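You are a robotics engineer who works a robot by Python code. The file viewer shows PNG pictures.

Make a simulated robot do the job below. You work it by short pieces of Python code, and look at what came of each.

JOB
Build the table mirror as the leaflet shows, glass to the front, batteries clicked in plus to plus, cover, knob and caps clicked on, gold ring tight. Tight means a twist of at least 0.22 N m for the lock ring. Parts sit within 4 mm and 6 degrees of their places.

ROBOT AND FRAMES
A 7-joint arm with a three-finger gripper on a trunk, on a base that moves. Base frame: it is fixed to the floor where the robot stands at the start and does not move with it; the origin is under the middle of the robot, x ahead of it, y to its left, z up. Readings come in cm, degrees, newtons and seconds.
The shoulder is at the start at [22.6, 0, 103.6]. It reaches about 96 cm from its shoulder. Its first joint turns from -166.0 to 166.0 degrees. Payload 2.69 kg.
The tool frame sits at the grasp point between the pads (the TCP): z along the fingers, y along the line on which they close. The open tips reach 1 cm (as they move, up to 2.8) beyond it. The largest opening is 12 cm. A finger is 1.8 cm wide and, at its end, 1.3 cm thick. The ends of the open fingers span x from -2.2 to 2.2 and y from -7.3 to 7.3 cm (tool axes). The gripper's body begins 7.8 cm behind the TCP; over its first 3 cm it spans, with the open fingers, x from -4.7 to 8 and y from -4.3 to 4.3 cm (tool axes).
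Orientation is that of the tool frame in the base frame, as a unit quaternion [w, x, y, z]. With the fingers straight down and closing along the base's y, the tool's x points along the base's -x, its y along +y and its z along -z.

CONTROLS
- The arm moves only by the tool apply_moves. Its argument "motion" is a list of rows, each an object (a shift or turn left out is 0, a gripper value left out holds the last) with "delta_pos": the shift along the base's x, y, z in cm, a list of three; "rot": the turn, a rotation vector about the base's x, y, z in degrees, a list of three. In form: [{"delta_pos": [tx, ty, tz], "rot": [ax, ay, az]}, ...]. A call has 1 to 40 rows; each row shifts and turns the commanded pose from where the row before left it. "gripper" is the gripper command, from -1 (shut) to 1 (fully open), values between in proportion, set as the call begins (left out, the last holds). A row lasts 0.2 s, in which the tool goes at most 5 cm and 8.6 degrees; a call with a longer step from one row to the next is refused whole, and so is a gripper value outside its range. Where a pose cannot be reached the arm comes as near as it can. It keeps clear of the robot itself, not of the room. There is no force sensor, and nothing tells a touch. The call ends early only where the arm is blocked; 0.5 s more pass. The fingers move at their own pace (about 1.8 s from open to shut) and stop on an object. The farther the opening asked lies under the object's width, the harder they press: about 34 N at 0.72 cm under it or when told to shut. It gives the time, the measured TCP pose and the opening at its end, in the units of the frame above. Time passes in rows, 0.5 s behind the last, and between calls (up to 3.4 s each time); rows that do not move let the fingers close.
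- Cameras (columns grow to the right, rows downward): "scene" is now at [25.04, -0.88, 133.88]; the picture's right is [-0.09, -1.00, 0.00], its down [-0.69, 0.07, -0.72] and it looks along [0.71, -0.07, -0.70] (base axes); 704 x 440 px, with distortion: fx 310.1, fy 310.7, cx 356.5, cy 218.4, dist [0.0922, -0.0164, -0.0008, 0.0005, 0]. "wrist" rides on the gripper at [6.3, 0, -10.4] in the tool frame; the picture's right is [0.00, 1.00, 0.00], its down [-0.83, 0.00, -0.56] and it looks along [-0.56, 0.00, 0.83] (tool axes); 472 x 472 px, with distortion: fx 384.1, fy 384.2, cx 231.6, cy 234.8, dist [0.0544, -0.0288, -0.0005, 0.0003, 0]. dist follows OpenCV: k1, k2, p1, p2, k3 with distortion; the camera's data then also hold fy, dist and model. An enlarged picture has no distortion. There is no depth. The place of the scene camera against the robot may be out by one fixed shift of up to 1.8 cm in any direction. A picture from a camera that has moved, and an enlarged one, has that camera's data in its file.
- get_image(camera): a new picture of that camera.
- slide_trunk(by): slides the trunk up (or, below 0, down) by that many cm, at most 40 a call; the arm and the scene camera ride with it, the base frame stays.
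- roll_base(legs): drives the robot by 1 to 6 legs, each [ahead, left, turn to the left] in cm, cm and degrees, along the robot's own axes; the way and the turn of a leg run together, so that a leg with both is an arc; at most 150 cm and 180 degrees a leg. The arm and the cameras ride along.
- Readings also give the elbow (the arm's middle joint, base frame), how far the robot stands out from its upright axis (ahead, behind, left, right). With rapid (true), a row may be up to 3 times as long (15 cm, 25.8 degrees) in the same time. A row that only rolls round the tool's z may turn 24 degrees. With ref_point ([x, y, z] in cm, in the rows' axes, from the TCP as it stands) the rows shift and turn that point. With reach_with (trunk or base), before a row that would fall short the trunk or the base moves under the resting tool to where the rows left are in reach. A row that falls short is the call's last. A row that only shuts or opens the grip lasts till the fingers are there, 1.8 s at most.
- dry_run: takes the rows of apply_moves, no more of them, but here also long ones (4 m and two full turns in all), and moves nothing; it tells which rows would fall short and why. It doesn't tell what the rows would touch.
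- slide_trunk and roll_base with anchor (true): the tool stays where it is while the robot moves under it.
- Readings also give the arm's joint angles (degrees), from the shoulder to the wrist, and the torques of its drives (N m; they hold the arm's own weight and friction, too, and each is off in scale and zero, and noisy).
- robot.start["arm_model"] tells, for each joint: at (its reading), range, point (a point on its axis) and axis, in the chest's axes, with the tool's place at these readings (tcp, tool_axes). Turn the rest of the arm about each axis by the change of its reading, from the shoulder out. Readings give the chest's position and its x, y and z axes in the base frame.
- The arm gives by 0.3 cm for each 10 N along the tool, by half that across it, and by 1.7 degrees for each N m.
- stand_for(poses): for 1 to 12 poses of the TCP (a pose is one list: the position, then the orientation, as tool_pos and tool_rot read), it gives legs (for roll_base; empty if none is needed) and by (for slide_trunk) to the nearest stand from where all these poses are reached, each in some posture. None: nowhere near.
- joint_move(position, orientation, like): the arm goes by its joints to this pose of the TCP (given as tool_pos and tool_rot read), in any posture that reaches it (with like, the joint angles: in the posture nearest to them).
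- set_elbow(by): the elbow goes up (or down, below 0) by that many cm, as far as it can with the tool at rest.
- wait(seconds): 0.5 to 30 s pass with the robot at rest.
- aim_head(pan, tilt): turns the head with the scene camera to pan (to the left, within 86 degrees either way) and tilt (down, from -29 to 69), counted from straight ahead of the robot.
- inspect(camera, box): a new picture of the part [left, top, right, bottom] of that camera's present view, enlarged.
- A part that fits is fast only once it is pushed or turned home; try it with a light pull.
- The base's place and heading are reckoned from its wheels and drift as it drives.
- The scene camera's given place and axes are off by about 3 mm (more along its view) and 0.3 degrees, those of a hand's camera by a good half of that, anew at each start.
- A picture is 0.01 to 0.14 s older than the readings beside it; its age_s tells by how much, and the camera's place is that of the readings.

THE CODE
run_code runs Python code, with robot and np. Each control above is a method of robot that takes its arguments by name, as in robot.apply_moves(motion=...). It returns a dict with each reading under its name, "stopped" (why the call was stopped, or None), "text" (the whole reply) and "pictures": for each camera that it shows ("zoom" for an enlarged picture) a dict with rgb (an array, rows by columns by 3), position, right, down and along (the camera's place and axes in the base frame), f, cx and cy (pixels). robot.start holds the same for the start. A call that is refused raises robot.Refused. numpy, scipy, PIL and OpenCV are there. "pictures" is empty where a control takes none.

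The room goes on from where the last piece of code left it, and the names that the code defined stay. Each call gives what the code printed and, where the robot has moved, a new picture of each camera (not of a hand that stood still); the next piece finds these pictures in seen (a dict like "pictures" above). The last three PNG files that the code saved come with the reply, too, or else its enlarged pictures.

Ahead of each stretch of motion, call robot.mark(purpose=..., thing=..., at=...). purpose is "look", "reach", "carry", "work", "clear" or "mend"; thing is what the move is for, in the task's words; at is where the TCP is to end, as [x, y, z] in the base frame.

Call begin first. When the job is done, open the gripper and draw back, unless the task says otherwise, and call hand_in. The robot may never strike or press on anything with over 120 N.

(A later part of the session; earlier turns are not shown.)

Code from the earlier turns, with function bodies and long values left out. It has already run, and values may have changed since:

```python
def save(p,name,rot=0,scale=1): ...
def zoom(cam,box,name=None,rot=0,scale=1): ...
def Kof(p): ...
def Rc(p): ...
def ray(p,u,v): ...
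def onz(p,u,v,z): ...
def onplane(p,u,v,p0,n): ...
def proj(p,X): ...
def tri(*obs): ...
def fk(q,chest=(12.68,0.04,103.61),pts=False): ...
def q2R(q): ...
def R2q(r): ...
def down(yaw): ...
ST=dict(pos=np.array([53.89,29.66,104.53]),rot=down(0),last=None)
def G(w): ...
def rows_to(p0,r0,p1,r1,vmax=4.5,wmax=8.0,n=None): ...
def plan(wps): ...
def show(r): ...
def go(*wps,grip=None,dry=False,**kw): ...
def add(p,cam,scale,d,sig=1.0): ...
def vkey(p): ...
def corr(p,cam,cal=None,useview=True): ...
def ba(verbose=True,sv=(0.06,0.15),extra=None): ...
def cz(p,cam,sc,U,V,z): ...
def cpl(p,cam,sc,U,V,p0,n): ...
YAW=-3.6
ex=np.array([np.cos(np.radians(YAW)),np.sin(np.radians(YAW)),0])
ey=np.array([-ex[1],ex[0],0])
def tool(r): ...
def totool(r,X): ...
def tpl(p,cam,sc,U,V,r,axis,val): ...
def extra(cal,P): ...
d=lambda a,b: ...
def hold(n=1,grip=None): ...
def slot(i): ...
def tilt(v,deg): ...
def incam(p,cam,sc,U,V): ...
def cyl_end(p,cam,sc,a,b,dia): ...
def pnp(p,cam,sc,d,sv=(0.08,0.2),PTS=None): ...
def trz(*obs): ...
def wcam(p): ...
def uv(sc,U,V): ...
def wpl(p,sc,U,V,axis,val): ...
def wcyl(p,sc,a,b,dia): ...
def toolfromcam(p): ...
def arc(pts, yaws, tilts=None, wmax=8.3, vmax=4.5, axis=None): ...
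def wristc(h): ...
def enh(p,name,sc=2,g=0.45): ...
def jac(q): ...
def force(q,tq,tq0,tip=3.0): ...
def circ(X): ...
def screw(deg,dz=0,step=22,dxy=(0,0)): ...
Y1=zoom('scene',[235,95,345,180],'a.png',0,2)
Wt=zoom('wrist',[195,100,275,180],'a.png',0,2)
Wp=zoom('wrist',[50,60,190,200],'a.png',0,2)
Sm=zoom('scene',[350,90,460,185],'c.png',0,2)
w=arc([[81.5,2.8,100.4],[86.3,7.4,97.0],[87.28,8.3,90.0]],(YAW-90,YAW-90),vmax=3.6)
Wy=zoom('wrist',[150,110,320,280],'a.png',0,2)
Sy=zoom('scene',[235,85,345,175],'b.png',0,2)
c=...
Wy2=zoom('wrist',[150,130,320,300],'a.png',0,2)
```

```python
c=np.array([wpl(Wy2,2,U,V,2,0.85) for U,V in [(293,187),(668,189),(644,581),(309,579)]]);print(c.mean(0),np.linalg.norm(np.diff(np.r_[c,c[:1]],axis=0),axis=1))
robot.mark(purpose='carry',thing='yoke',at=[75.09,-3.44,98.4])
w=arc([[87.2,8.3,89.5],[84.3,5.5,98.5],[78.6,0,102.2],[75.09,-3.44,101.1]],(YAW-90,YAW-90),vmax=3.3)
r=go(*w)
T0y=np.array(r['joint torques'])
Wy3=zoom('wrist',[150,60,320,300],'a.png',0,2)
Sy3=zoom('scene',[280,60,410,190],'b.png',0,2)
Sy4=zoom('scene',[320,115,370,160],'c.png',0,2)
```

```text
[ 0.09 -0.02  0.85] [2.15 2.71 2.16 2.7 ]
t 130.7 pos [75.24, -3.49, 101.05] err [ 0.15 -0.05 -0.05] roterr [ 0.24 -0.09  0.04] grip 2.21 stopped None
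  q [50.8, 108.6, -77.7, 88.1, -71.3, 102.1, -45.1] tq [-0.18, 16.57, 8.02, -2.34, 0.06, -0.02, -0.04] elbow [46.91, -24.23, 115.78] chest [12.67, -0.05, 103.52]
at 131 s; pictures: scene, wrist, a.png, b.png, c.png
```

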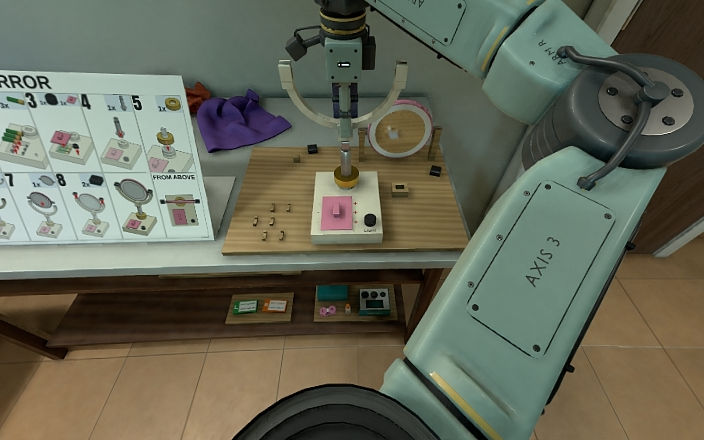

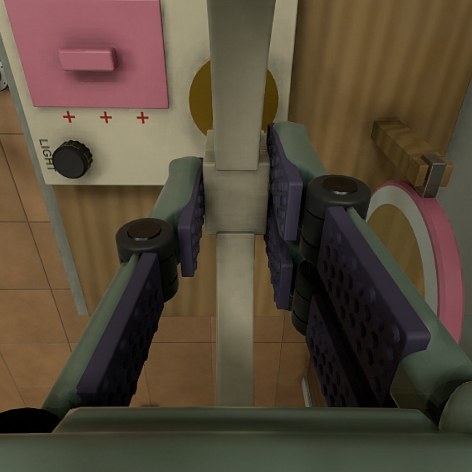

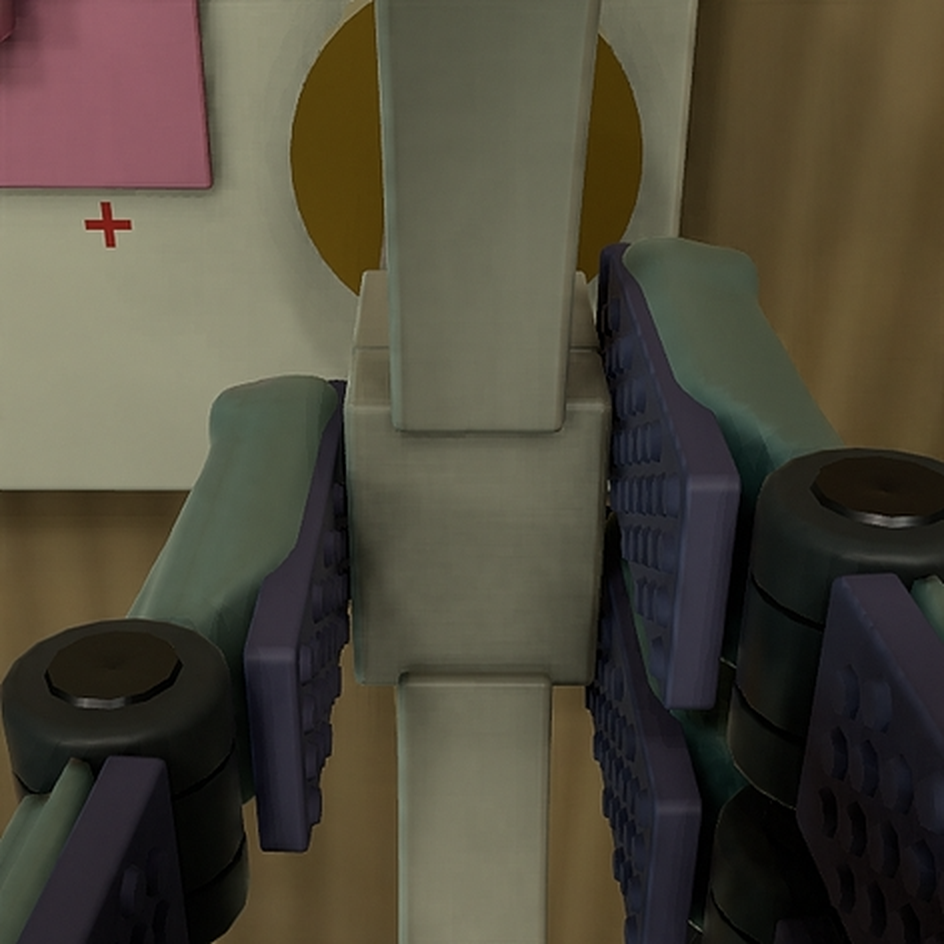

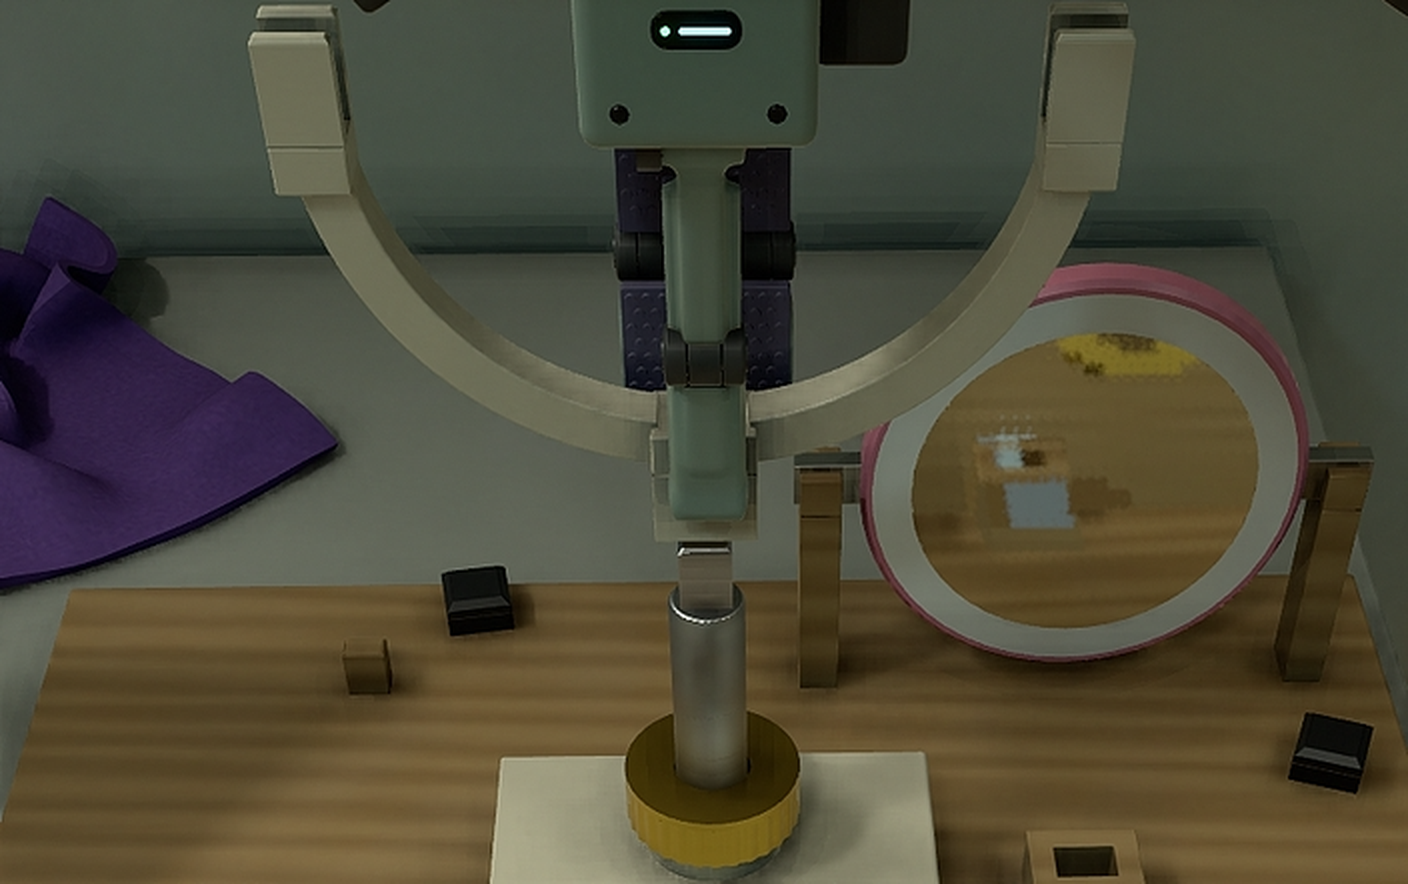

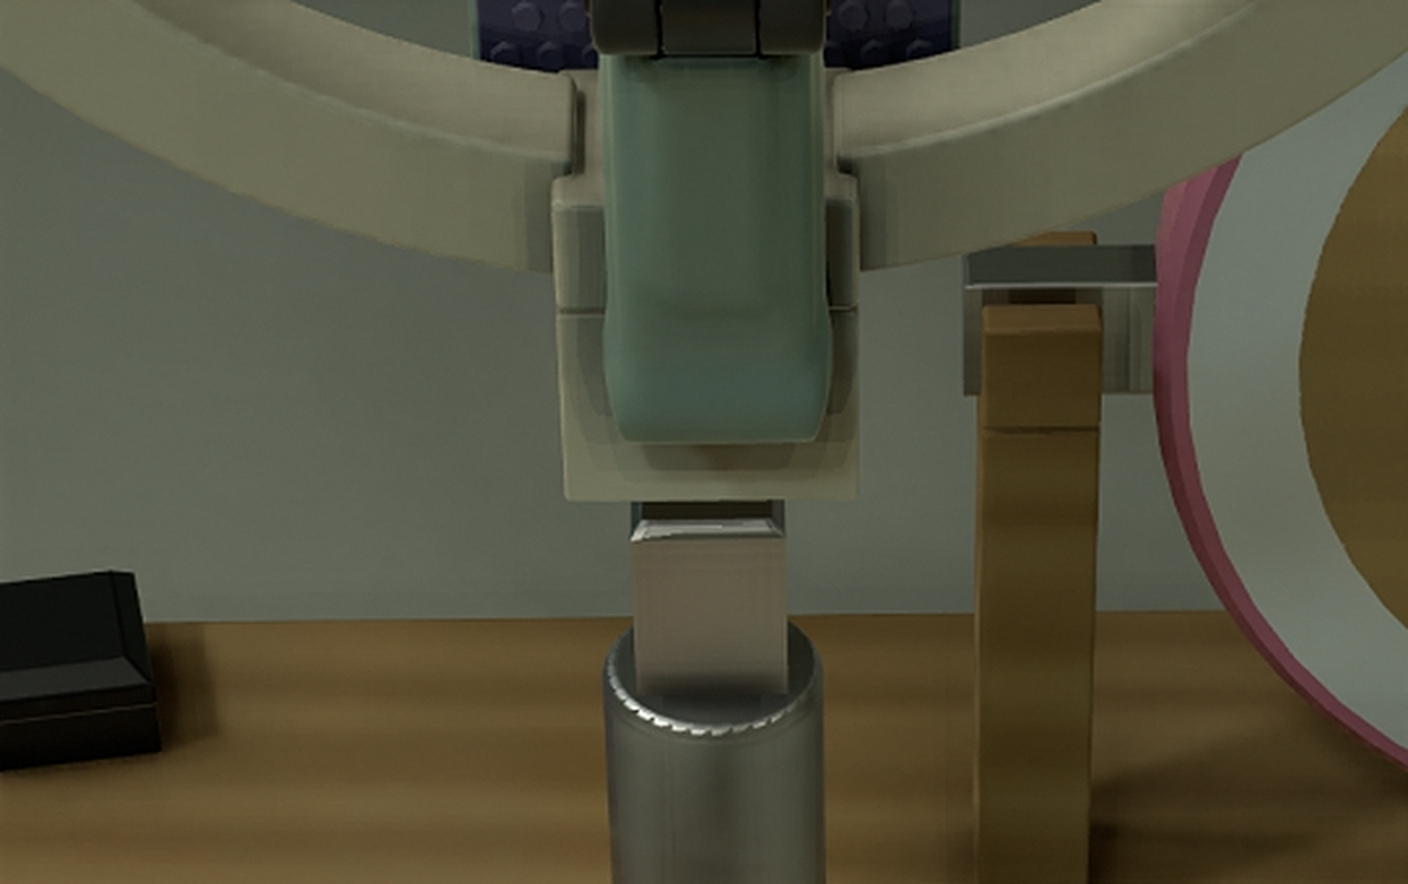

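```python
o=np.array([75.06,-3.43,0])
a=np.array([cpl(Sy4,'s',2,U,V,o-1.08*ex,ex) for U,V in [(565,499),(859,499),(552,182),(858,178)]]);print(a,(a[:2].mean(0)-o)@ey,(a[2:].mean(0)-o)@ey)
b=np.array([cpl(Sy4,'s',2,U,V,o-0.5*ex,ex) for U,V in [(632,540),(785,538),(637,694),(788,693)]]);print(b,(b[:2].mean(0)-o)@ey)
print('P3',cz(Wy3,'w',2,108,225,85.02),toolfromcam(Wy3)[0])
print('P3 tool now',wpl(Wy3,2,108,225,2,16.05),'before',wpl(Wp,2,628,392,2,16.0))
print('hub low',wpl(Wy3,2,363,272,2,4.1),wpl(Wy3,2,586,273,2,4.1))
print([cpl(Sy3,'s',2,U,V,o-0.9*ex,ex) for U,V in [(268,148),(344,148),(1047,145),(1120,145)]])
```

```text
[[ 74.07  -1.99  96.94]
 [ 73.89  -4.78  96.9 ]
 [ 74.07  -2.02 100.4 ]
 [ 73.89  -4.79 100.4 ]] -0.02690016097079949 -0.0465672830795847
[[74.61 -2.63 96.03]
 [74.52 -4.11 96.03]
 [74.61 -2.62 94.19]
 [74.52 -4.11 94.18]] 0.02880589842846009
P3 [68.71 -4.66 85.02] [ 75.03  -3.4  100.91]
P3 tool now [-1.71 -6.33 16.05] before [-1.76 -6.26 16.  ]
hub low [ 1.45 -1.11  4.1 ] [1.44 1.08 4.1 ]
[array([ 74.79,   6.55, 107.93]), array([ 74.68,   4.79, 107.92]), array([ 73.64, -11.64, 107.85]), array([ 73.53, -13.36, 107.84])]
at 131 s; pictures: none, as the robot has not moved
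```

```python
robot.mark(purpose='carry',thing='yoke',at=[75.05,-3.42,98.6])
r=go(([75.05,-3.42,100.4],None,dict(n=1)),([75.05,-3.42,98.7],None,dict(n=3)))
print('F',force(r['joint angles'],r['joint torques'],T0y,4.1))
Sy5=zoom('scene',[320,115,370,160],'c.png',0,2)
```

```text
t 131.8 pos [75.13, -3.38, 98.68] err [ 0.08  0.04 -0.02] roterr [ 0.16 -0.17  0.04] grip 2.21 stopped None
  q [51.3, 106.9, -79.2, 90.1, -72.7, 100.2, -44.4] tq [-0.09, 15.93, 8.18, -1.91, -0.02, -0.15, 0.05] elbow [46.69, -24.44, 114.51] chest [12.68, -0.06, 103.52]
F [-0.52 -0.12  0.91]
at 132 s; pictures: scene, wrist, c.png
```

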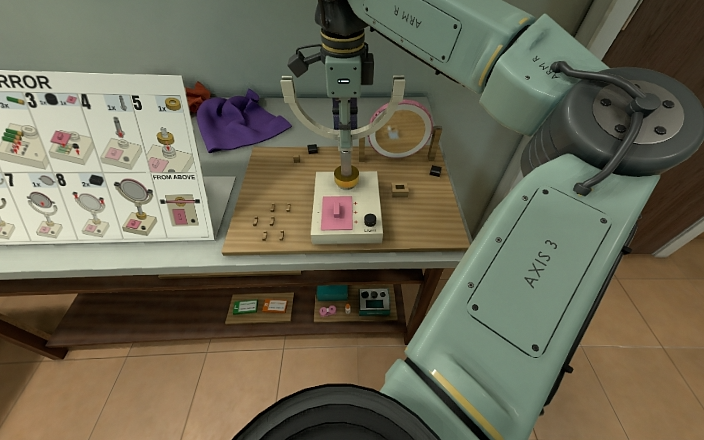

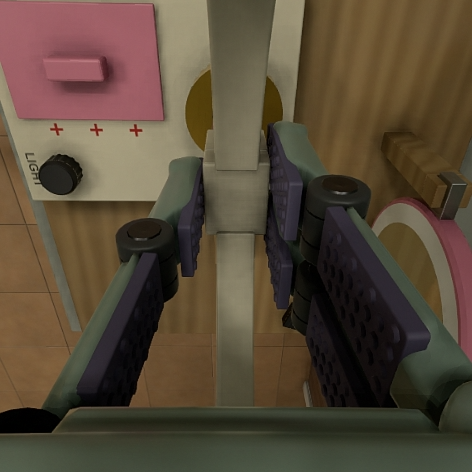

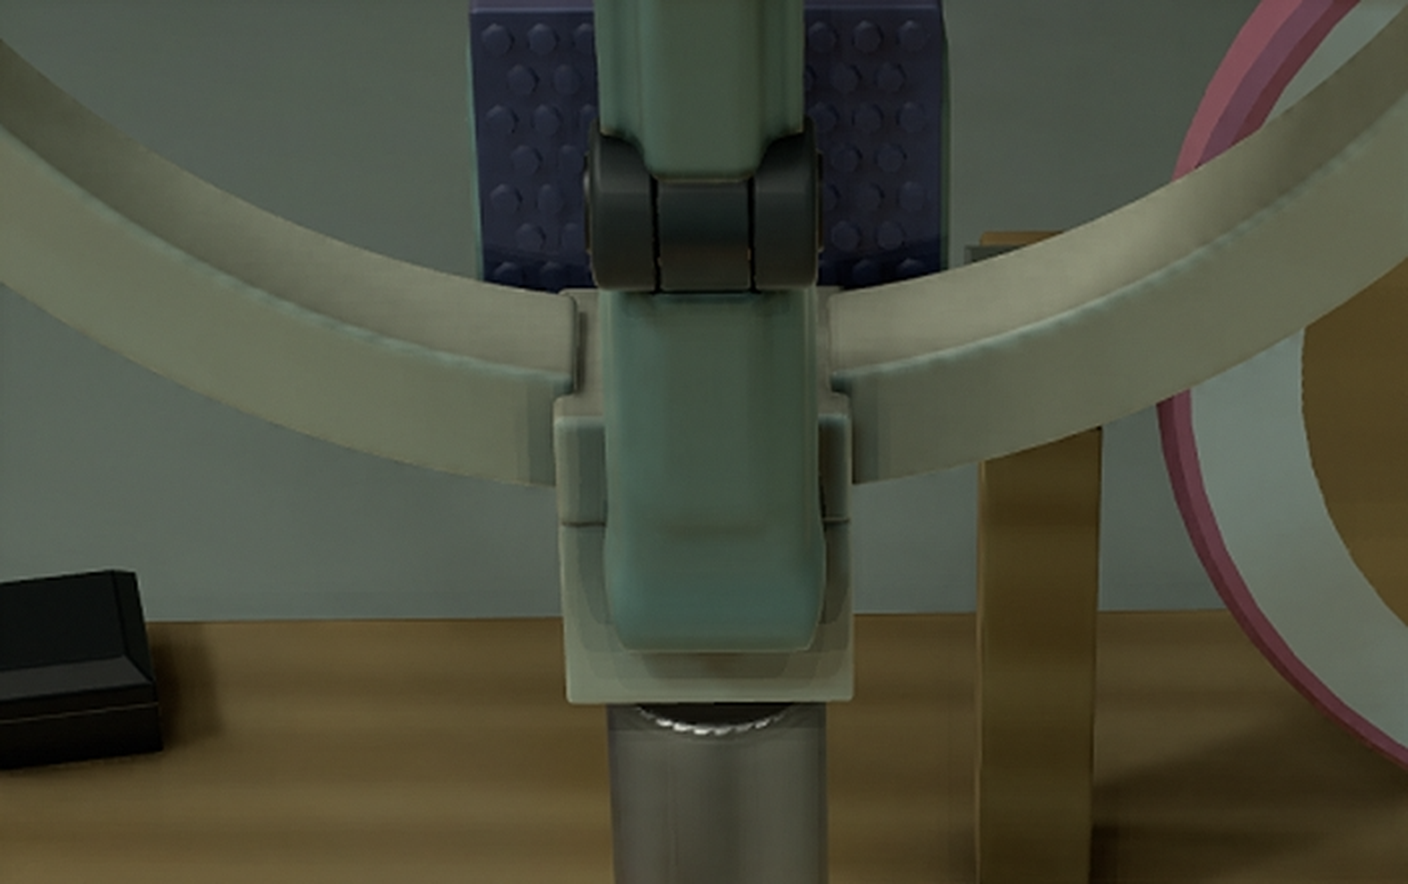

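```python
robot.mark(purpose='work',thing='yoke',at=[75.05,-3.42,98.3])
r=go(([75.05,-3.42,97.7],None,dict(n=3)))
print('F',force(r['joint angles'],r['joint torques'],T0y,4.1))
Sy6=zoom('scene',[320,115,370,160],'c.png',0,2)
```

```text
t 132.7 pos [75.08, -3.45, 98.41] err [ 0.03 -0.03  0.71] roterr [ 0.07 -0.41  0.04] grip 2.21 stopped None
  q [51.4, 106.6, -79.4, 90.5, -73.2, 99.7, -44.2] tq [0.35, 11.17, 2.99, 0.17, 0.15, -0.1, 0.13] elbow [46.77, -24.64, 114.51] chest [12.45, 0.04, 103.65]
F [ 0.01 -0.36 14.7 ]
at 133 s; pictures: scene, wrist, c.png
```

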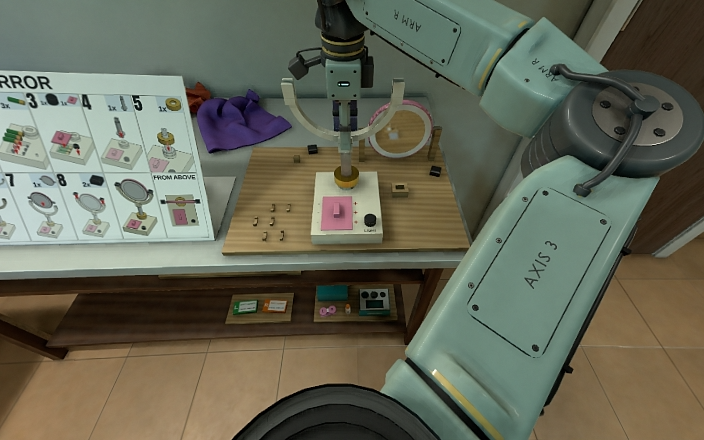

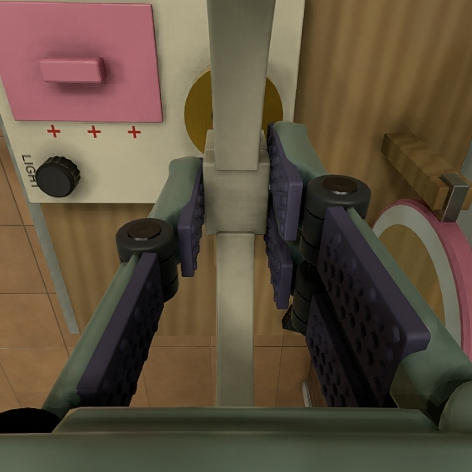

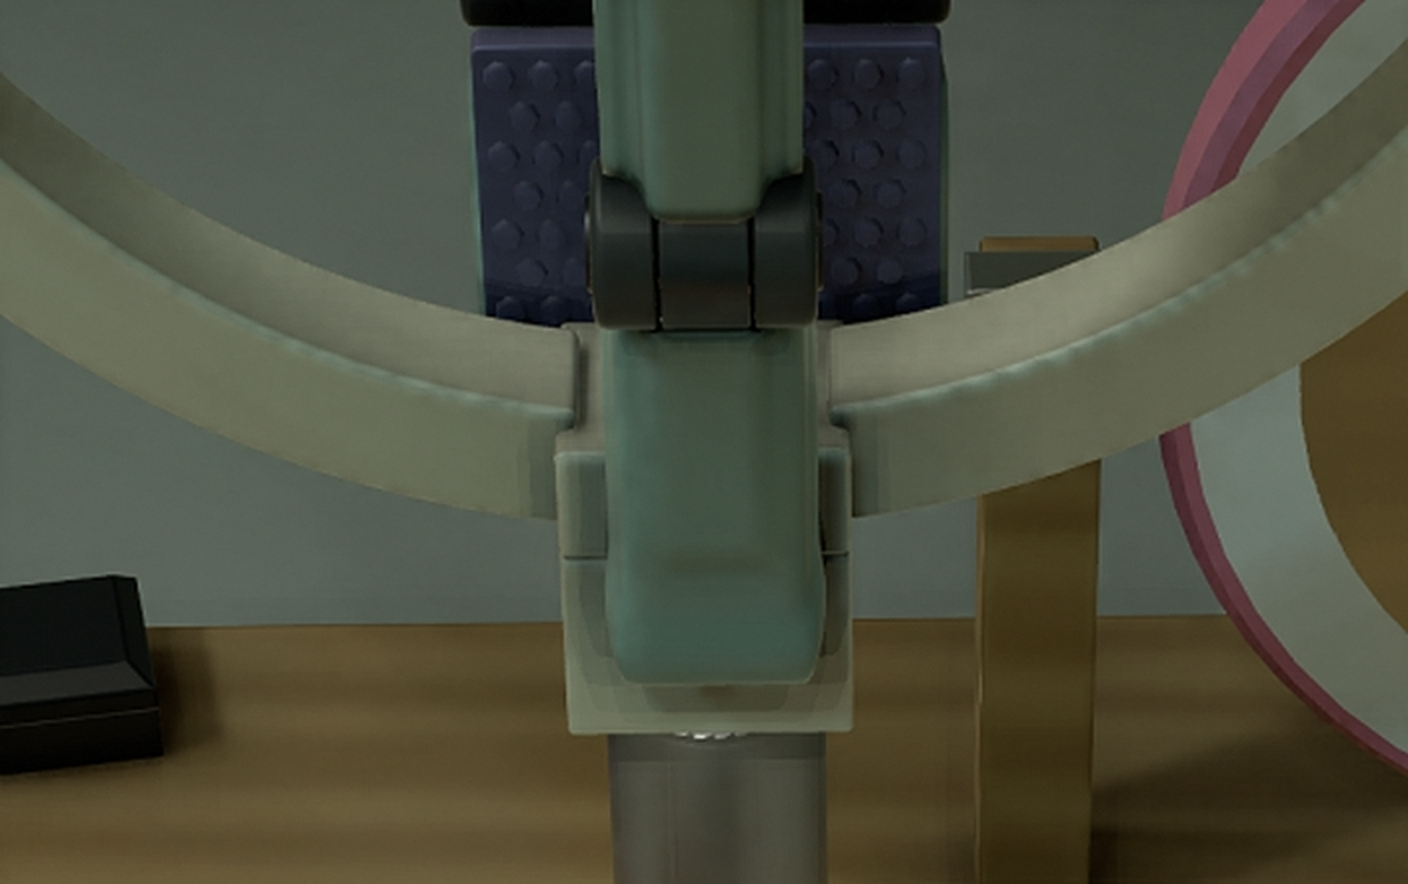

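```python
Wm=zoom('wrist',[360,120,472,280],'a.png',0,2)
Sm2=zoom('scene',[350,120,400,170],'b.png',0,2)
Sm3=zoom('scene',[405,115,455,165],'c.png',0,2)
```

```text
at 133 s; pictures: a.png, b.png, c.png
```

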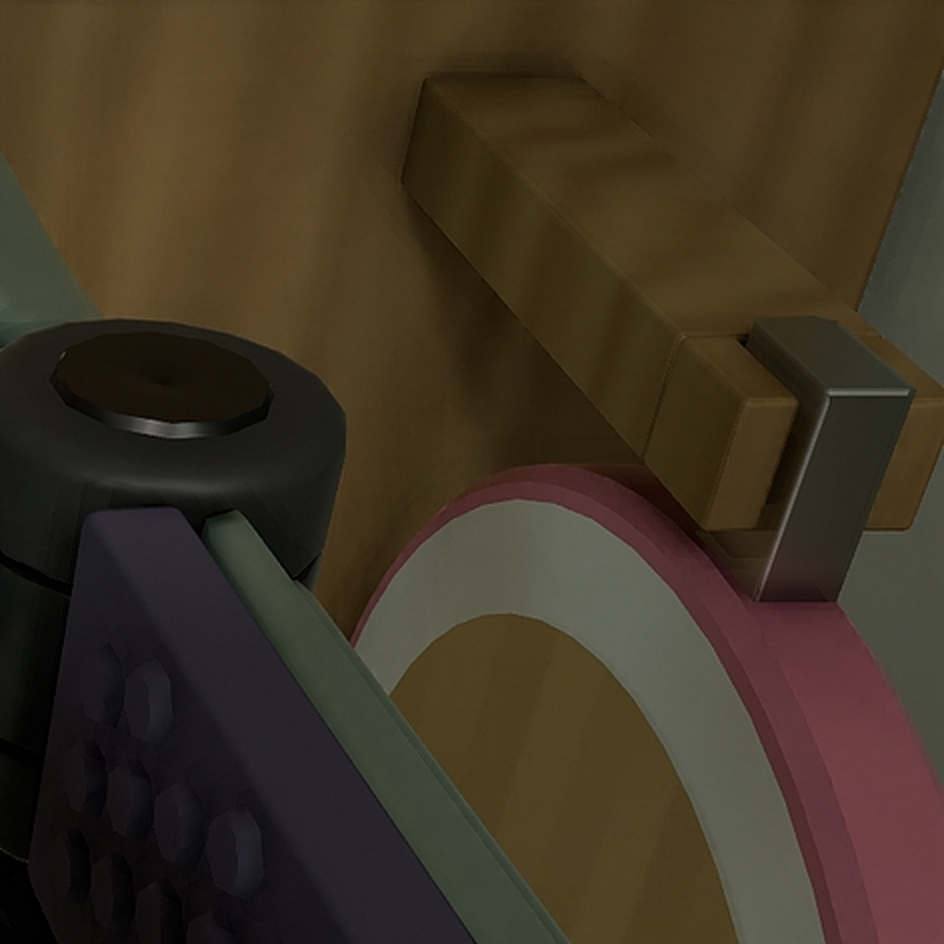

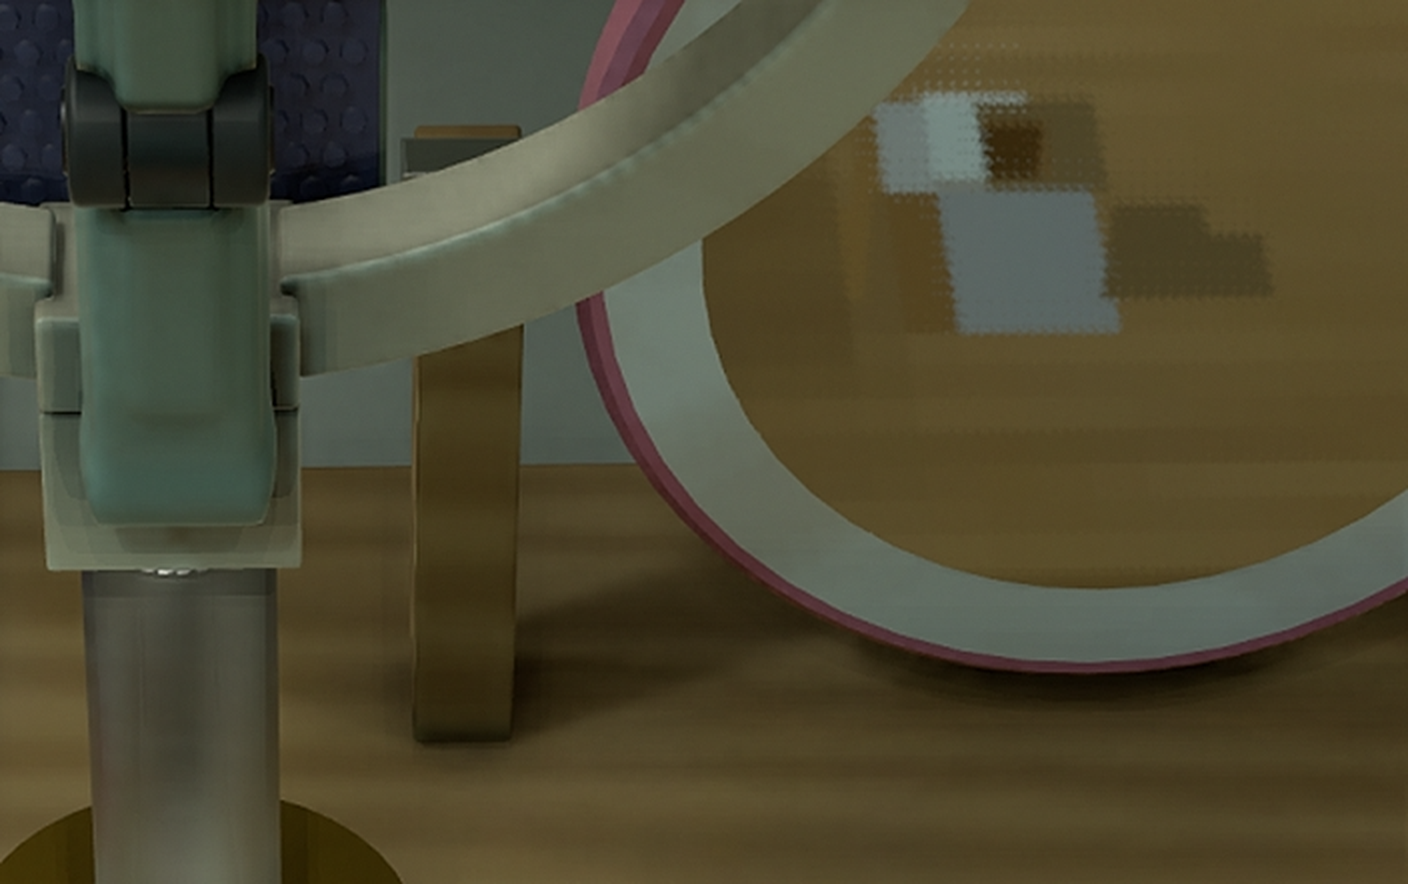

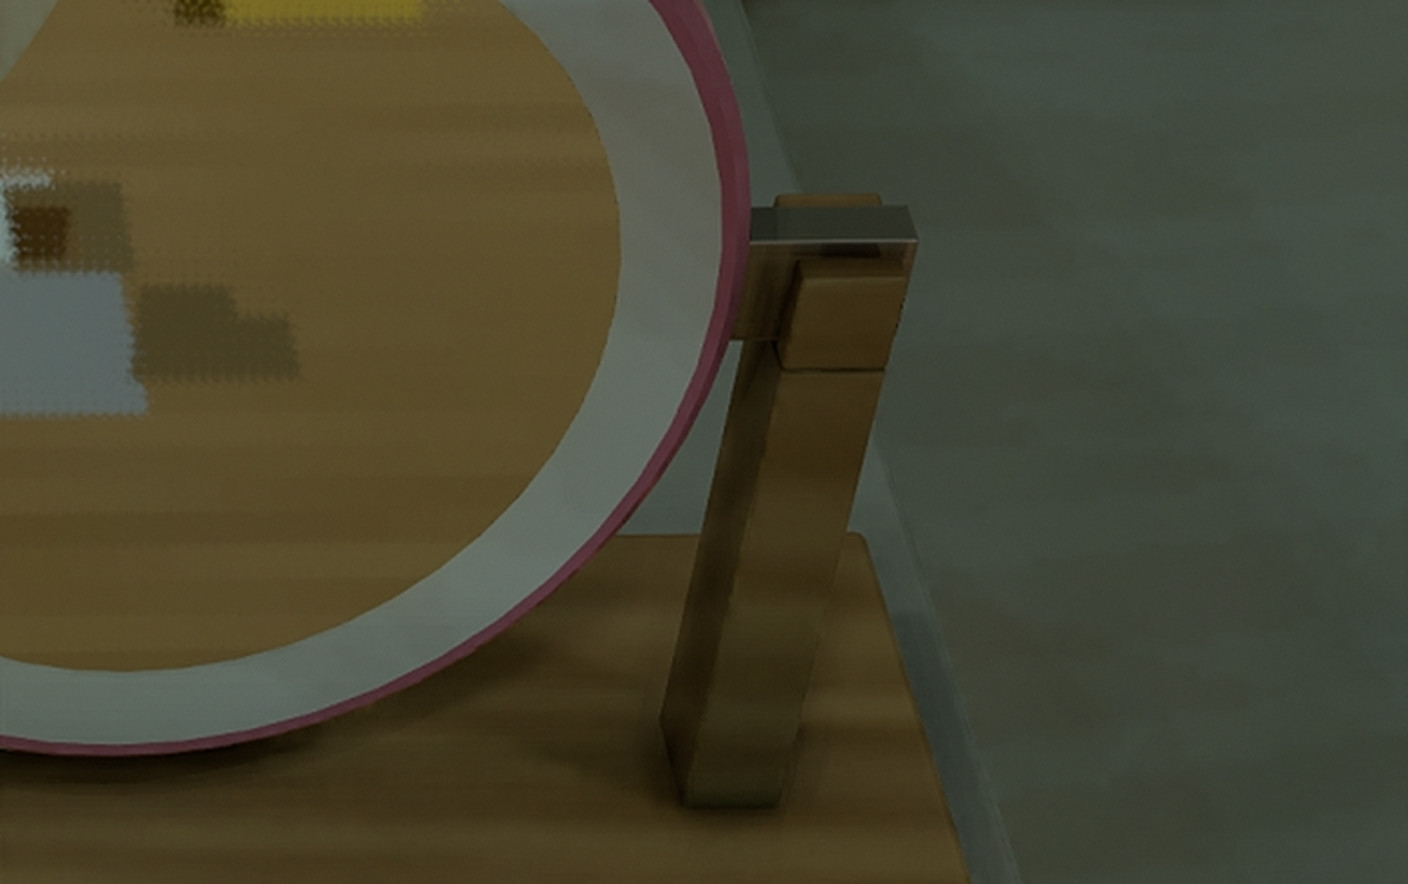

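```python
LTF=trz((Wm,'w',2,827,391),(Sy4,'s',2,965,287));print(LTF)
print(trz((Wm,'w',2,916,391),(Sy4,'s',2,965,247)))
print(trz((Wm,'w',2,754,319),(Sy4,'s',2,966,394)))
print(trz((Wm,'w',2,425,76),(Sm2,'s',2,415,742)),trz((Wm,'w',2,402,182),(Sm2,'s',2,511,741)))
zt=LTF[0][2]
print('right lug',cz(Sm3,'s',2,918,241,zt),cz(Sm3,'s',2,906,206,zt))
print('left lug',cz(Sy4,'s',2,965,287,zt),cz(Sy4,'s',2,965,247,zt))
for off in (0.3,0.45):
    p0=LTF[0]-off*ex
    P=np.array([cpl(Sm,'s',2,U,V,p0,ex) for U,V in [(692,130),(371,400),(948,345),(620,622),(500,195),(880,220),(450,560),(830,545)]])
    yy=P@ey;zz=P[:,2];A=np.c_[2*yy,2*zz,np.ones(len(P))];s_=np.linalg.lstsq(A,yy**2+zz**2,rcond=None)[0];Rr=np.sqrt(s_[2]+s_[0]**2+s_[1]**2)
    print(off,(p0@ex)*ex+s_[0]*ey+[0,0,s_[1]],Rr,np.hypot(yy-s_[0],zz-s_[1])-Rr)
print('top back',cpl(Sm,'s',2,697,88,LTF[0]+0.9*ex,ex),'left',cpl(Sm,'s',2,356,400,LTF[0]-0.1*ex,ex),'right',cpl(Sm,'s',2,964,335,LTF[0]-0.1*ex,ex))
go(([75.05,-3.42,108],None),([85,-15,108],None),([85.9,-16.5,98],None),([85.9,-16.5,104],None),([80,-4,119],None),([75,-3.4,119],None),([75,-3.4,113],None),dry=True)
```

```text
(array([86.53, -6.97, 90.53]), array([0., 0.]))
(array([87.35, -7.04, 90.51]), array([0.01, 0.01]))
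(array([86.57, -6.99, 89.02]), array([0.02, 0.02]))
(array([85.97, -7.17, 81.52]), array([0.04, 0.04])) (array([85.9 , -8.54, 81.51]), array([0.03, 0.03]))
right lug [ 85.31 -26.41  90.53] [ 86.1  -26.45  90.53]
left lug [86.53 -6.98 90.53] [87.33 -7.05 90.53]
0.3 [ 85.62 -16.6   89.72] 6.999162637606792 [ 0.13  0.03  0.18  0.11 -0.05 -0.23 -0.08 -0.11]
0.45 [ 85.48 -16.56  89.83] 6.982136748476153 [ 0.13  0.03  0.17  0.11 -0.05 -0.22 -0.08 -0.11]
top back [ 86.8  -16.98  97.21] left [86.29 -9.24 89.53] right [ 85.36 -24.05  91.21]
would fall short: row 17 (row 17: joint 2, 6 at its end (1 is at the shoulder); short by 2.8 cm and 0.0 degrees; another posture of the arm reaches the last pose; with reach_with the robot looks for a place from which the rows are in reach)
at 133 s; pictures: scene, wrist
```

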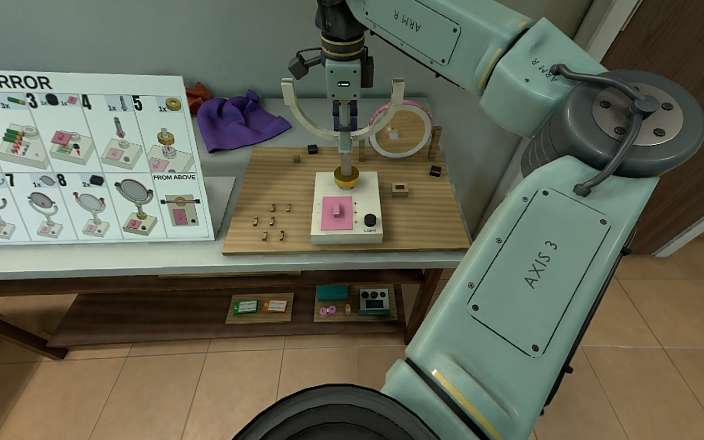

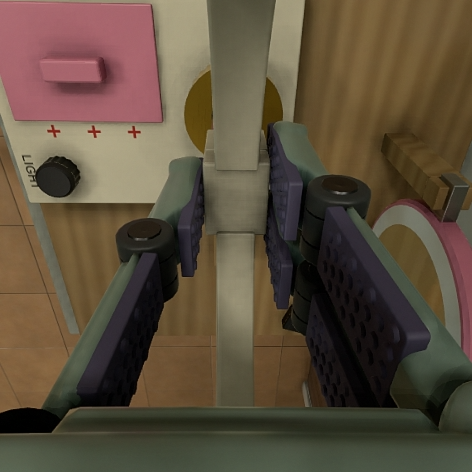

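```python
am=robot.start['arm_model'];print(am)
for tgt in ([78,-3.6,117.5],[78,-3.6,116],[75.05,-3.4,117.5],[75.05,-3.4,116]):
    print(tgt,end=' ');go(([75.05,-3.42,108],None),([85,-15,108],None),([86.3,-16.7,98],None),([86.3,-16.7,101],None),([81,-8,112],None),(tgt,None),dry=True)
```

```text
{'at': [17.19, 118.68, -73.2, 104.8, -57.82, 97.02, -86.0], 'range': [[-164.0, 164.0], [-66.0, 124.0], [-147.0, 147.0], [2.0, 147.0], [-164.0, 164.0], [-115.0, 115.0], [-172.0, 172.0]], 'point': [[10.0, 0.0, 10.0], [10.0, 0.0, 0.0], [19.05, -2.8, 5.18], [40.7, -5.96, 18.17], [42.91, 5.42, 21.45], [41.23, 29.66, 24.45], [41.23, 29.66, 17.45]], 'axis': [[0.0, 0.0, -1.0], [-0.2955, -0.9553, 0.0], [0.8382, -0.2592, 0.4799], [-0.5243, -0.1403, 0.8399], [-0.0686, 0.9901, 0.1226], [-0.9976, -0.0691, -0.0001], [0.0001, 0.0003, -1.0]], 'slides': [False, False, False, False, False, False, False], 'tcp': [41.23, 29.66, 0.91], 'tool_axes': [[-1.0, 0.0006, -0.0001], [0.0006, 1.0, 0.0003], [0.0001, 0.0003, -1.0]]}
[78, -3.6, 117.5] every row is in reach
[78, -3.6, 116] every row is in reach
[75.05, -3.4, 117.5] every row is in reach
[75.05, -3.4, 116] every row is in reach
at 133 s; pictures: scene, wrist
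```

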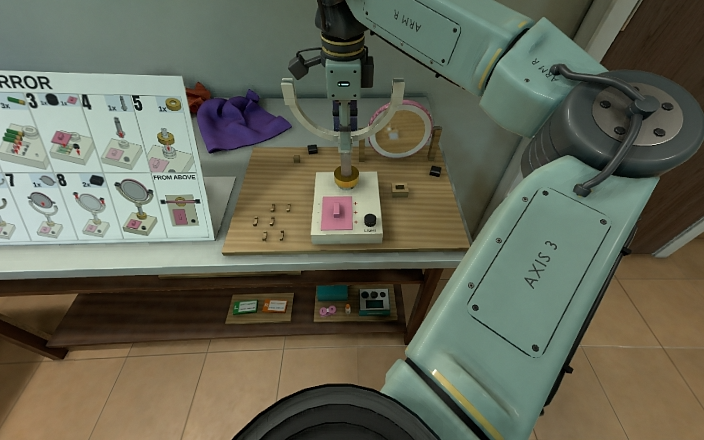

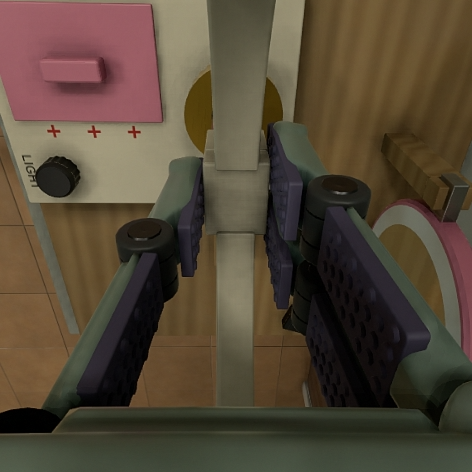

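```python
MC=np.array([86.32,-16.72,89.77])
robot.mark(purpose='clear',thing='yoke',at=[75.05,-3.42,101.8])
r=go(([75.05,-3.42,98.35],None,dict(n=1)))
r=hold(1,grip=3.4)
robot.mark(purpose='reach',thing='mirror',at=[86.3,-16.7,97.7])
up=np.array([75.05,-3.42,101.6])
save_=dict(ST);ST['pos']=up;w=arc([[79.5,-4.6,103.0],[84.3,-11,103.2],[86.3,-16.68,101.7]],(YAW-90,YAW-90),vmax=3.6);ST.update(save_)
r=go((up,None,dict(n=2)),*w)
Wm2=zoom('wrist',[136,60,336,260],'a.png',0,2)
Sf=zoom('scene',[270,65,420,160],'b.png',0,2)
```

```text
t 133.2 pos [75.1, -3.45, 98.42] err [ 0.05 -0.03  0.07] roterr [-0.01 -0.16 -0.05] grip 2.21 stopped None
  q [51.3, 106.7, -79.3, 90.3, -72.9, 100.0, -44.3] tq [0.1, 16.28, 7.97, -1.48, 0.0, -0.1, 0.0] elbow [46.77, -24.64, 114.51] chest [12.58, 0.03, 103.56]
t 134.0 pos [75.09, -3.45, 98.42] err [ 0.04 -0.03  0.07] roterr [-0.01 -0.16 -0.05] grip 3.37 stopped None
  q [51.3, 106.7, -79.3, 90.4, -72.9, 99.9, -44.3] tq [-0.22, 16.17, 7.99, -2.31, -0.03, -0.16, 0.04] elbow [46.44, -24.42, 114.55] chest [12.57, 0.03, 103.59]
t 136.1 pos [86.59, -16.59, 101.82] err [0.29 0.09 0.12] roterr [ 0.24 -0.09  0.11] grip 3.37 stopped None
  q [37.5, 107.8, -85.6, 43.3, -80.3, 105.8, -78.6] tq [0.01, 22.5, 4.53, -0.68, -0.07, -0.23, 0.03] elbow [51.94, -18.06, 114.99] chest [12.57, 0.04, 103.59]
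at 136 s; pictures: scene, wrist, a.png, b.png
```

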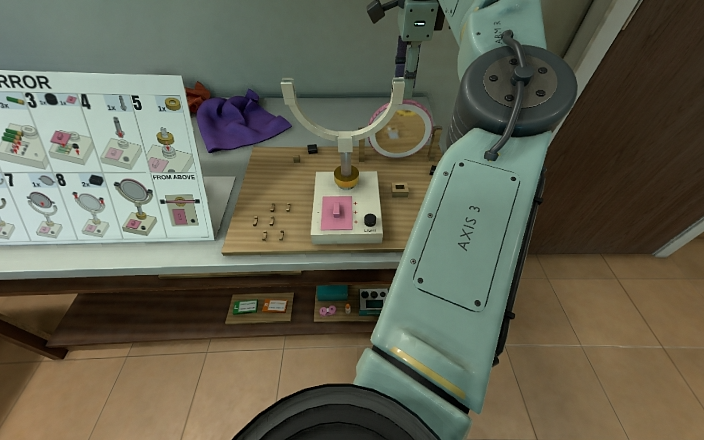

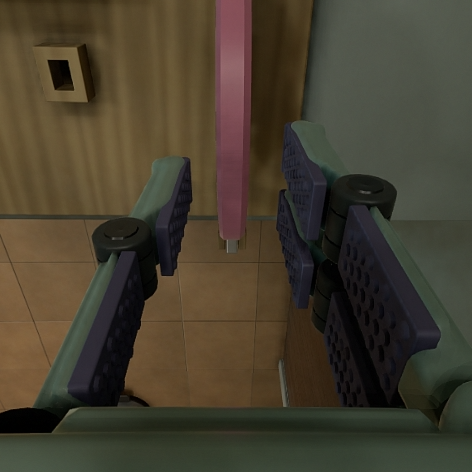

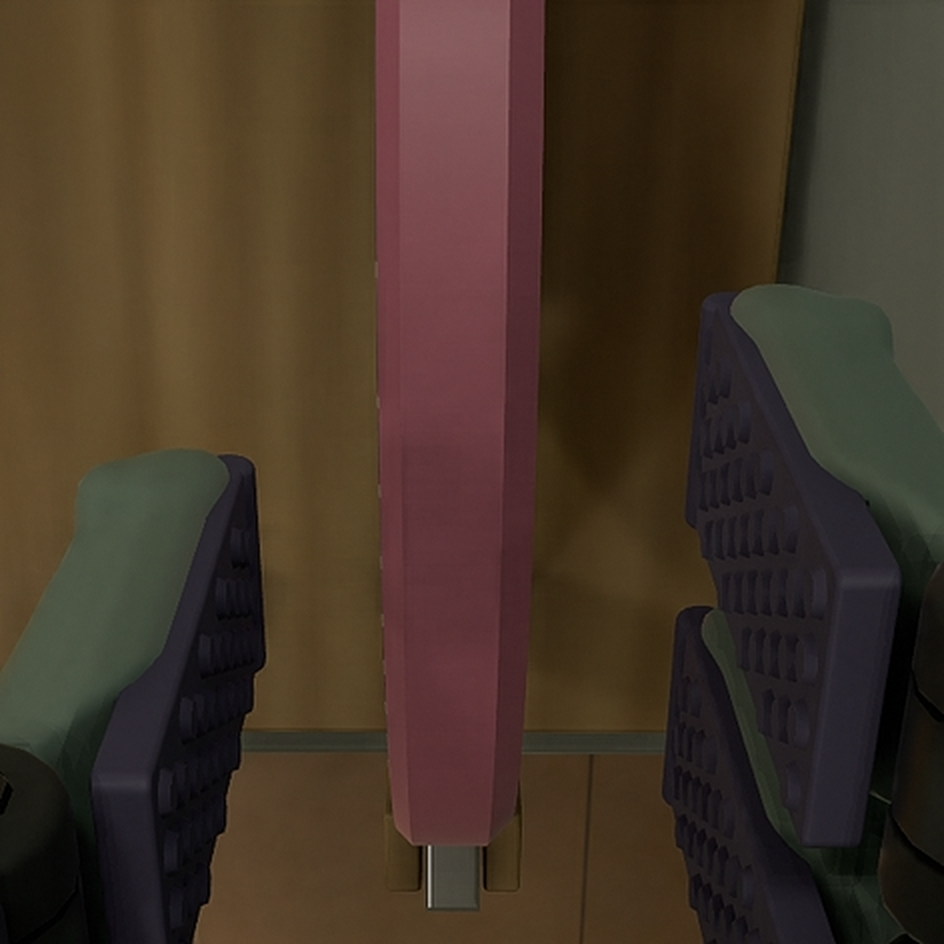

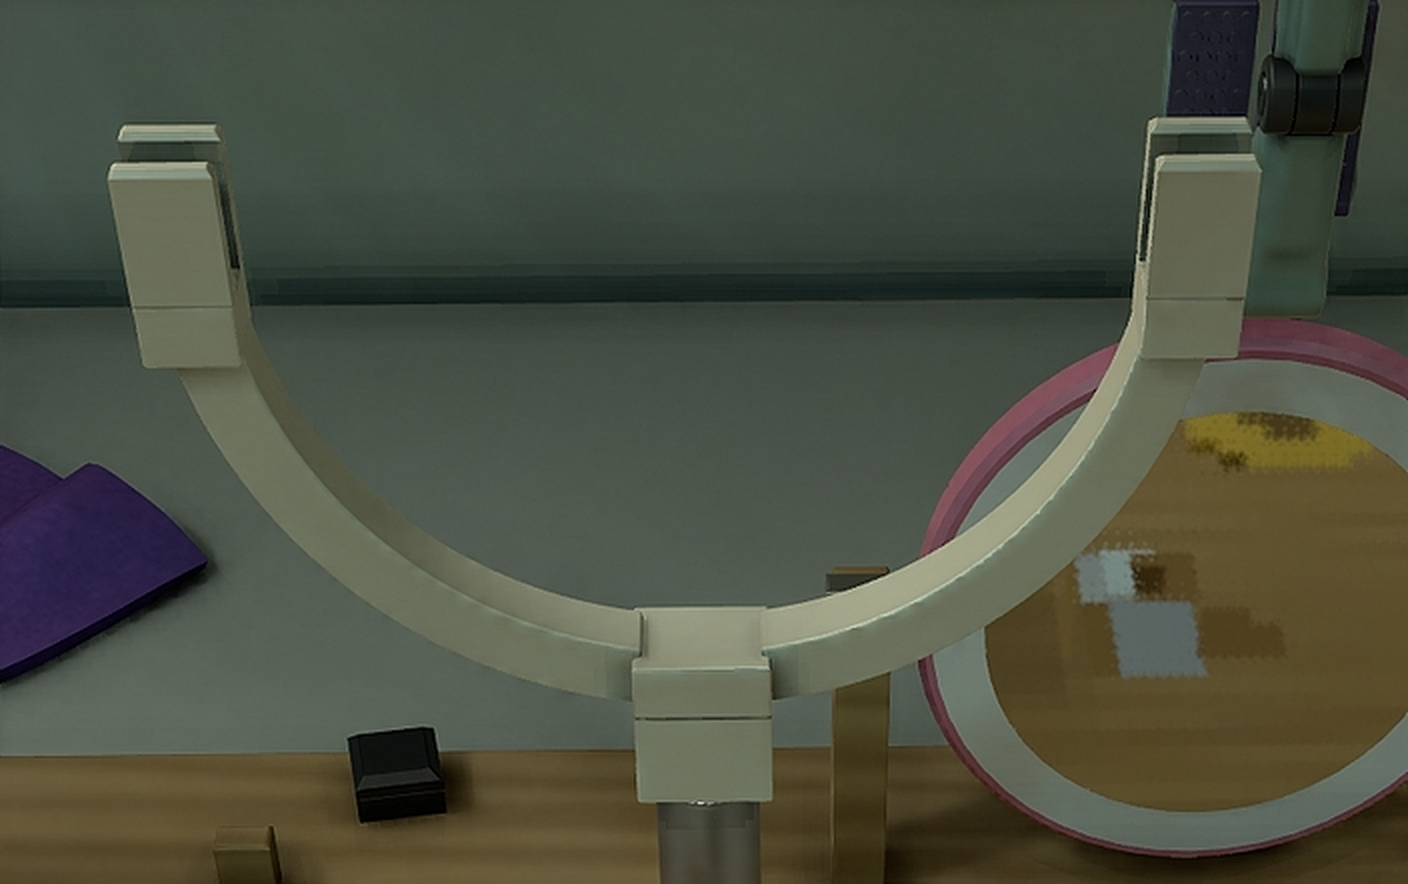

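```python
print('lug end',wpl(Wm2,2,426,909,2,11.22),wpl(Wm2,2,480,909,2,11.22))
def wray(p,sc,U,V):
    a=wpl(p,sc,U,V,2,0.);b=wpl(p,sc,U,V,2,10.);return a,(b-a)/10
def wdisc(p,U,V,cx,czz,Rr):
    a,d=wray(p,2,U,V);A=d[0]**2+1;B=2*((a[0]-cx)*d[0]-czz);C=(a[0]-cx)**2+czz**2-Rr**2;t=(-B-np.sqrt(B*B-4*A*C))/2/A;return a+t*d
for V,(u1,u2) in {5:(400,510),250:(400,508),470:(402,505),760:(407,495)}.items():
    a=wdisc(Wm2,u1,V,0,11.98,7.45);b=wdisc(Wm2,u2,V,0,11.98,7.45);print((a+b)/2,(b-a)[1])
a=wdisc(Wm2,375,5,0,11.98,7.15);b=wdisc(Wm2,545,5,0,11.98,7.15);print((a+b)/2,(b-a)[1])
print(toolfromcam(Wm2)[0])
FkL=zoom('scene',[268,70,308,110],'a.png',0,2)
FkR=zoom('scene',[378,70,418,110],'b.png',0,2)
Hb=zoom('scene',[325,125,365,165],'c.png',0,2)
```

```text
lug end [-9.76 -0.57 11.22] [-9.76  0.23 11.22]
[ 3.67 -0.14  5.5 ] 0.900899212115956
[ 1.89 -0.15  4.77] 0.9075601871243081
[ 0.02 -0.16  4.53] 0.9127740134537438
[-3.56 -0.18  5.44] 0.9125208492489334
[ 3.62 -0.1   5.81] 1.4195625306835484
[ 86.42 -16.61 101.7 ]
at 136 s; pictures: a.png, b.png, c.png
```

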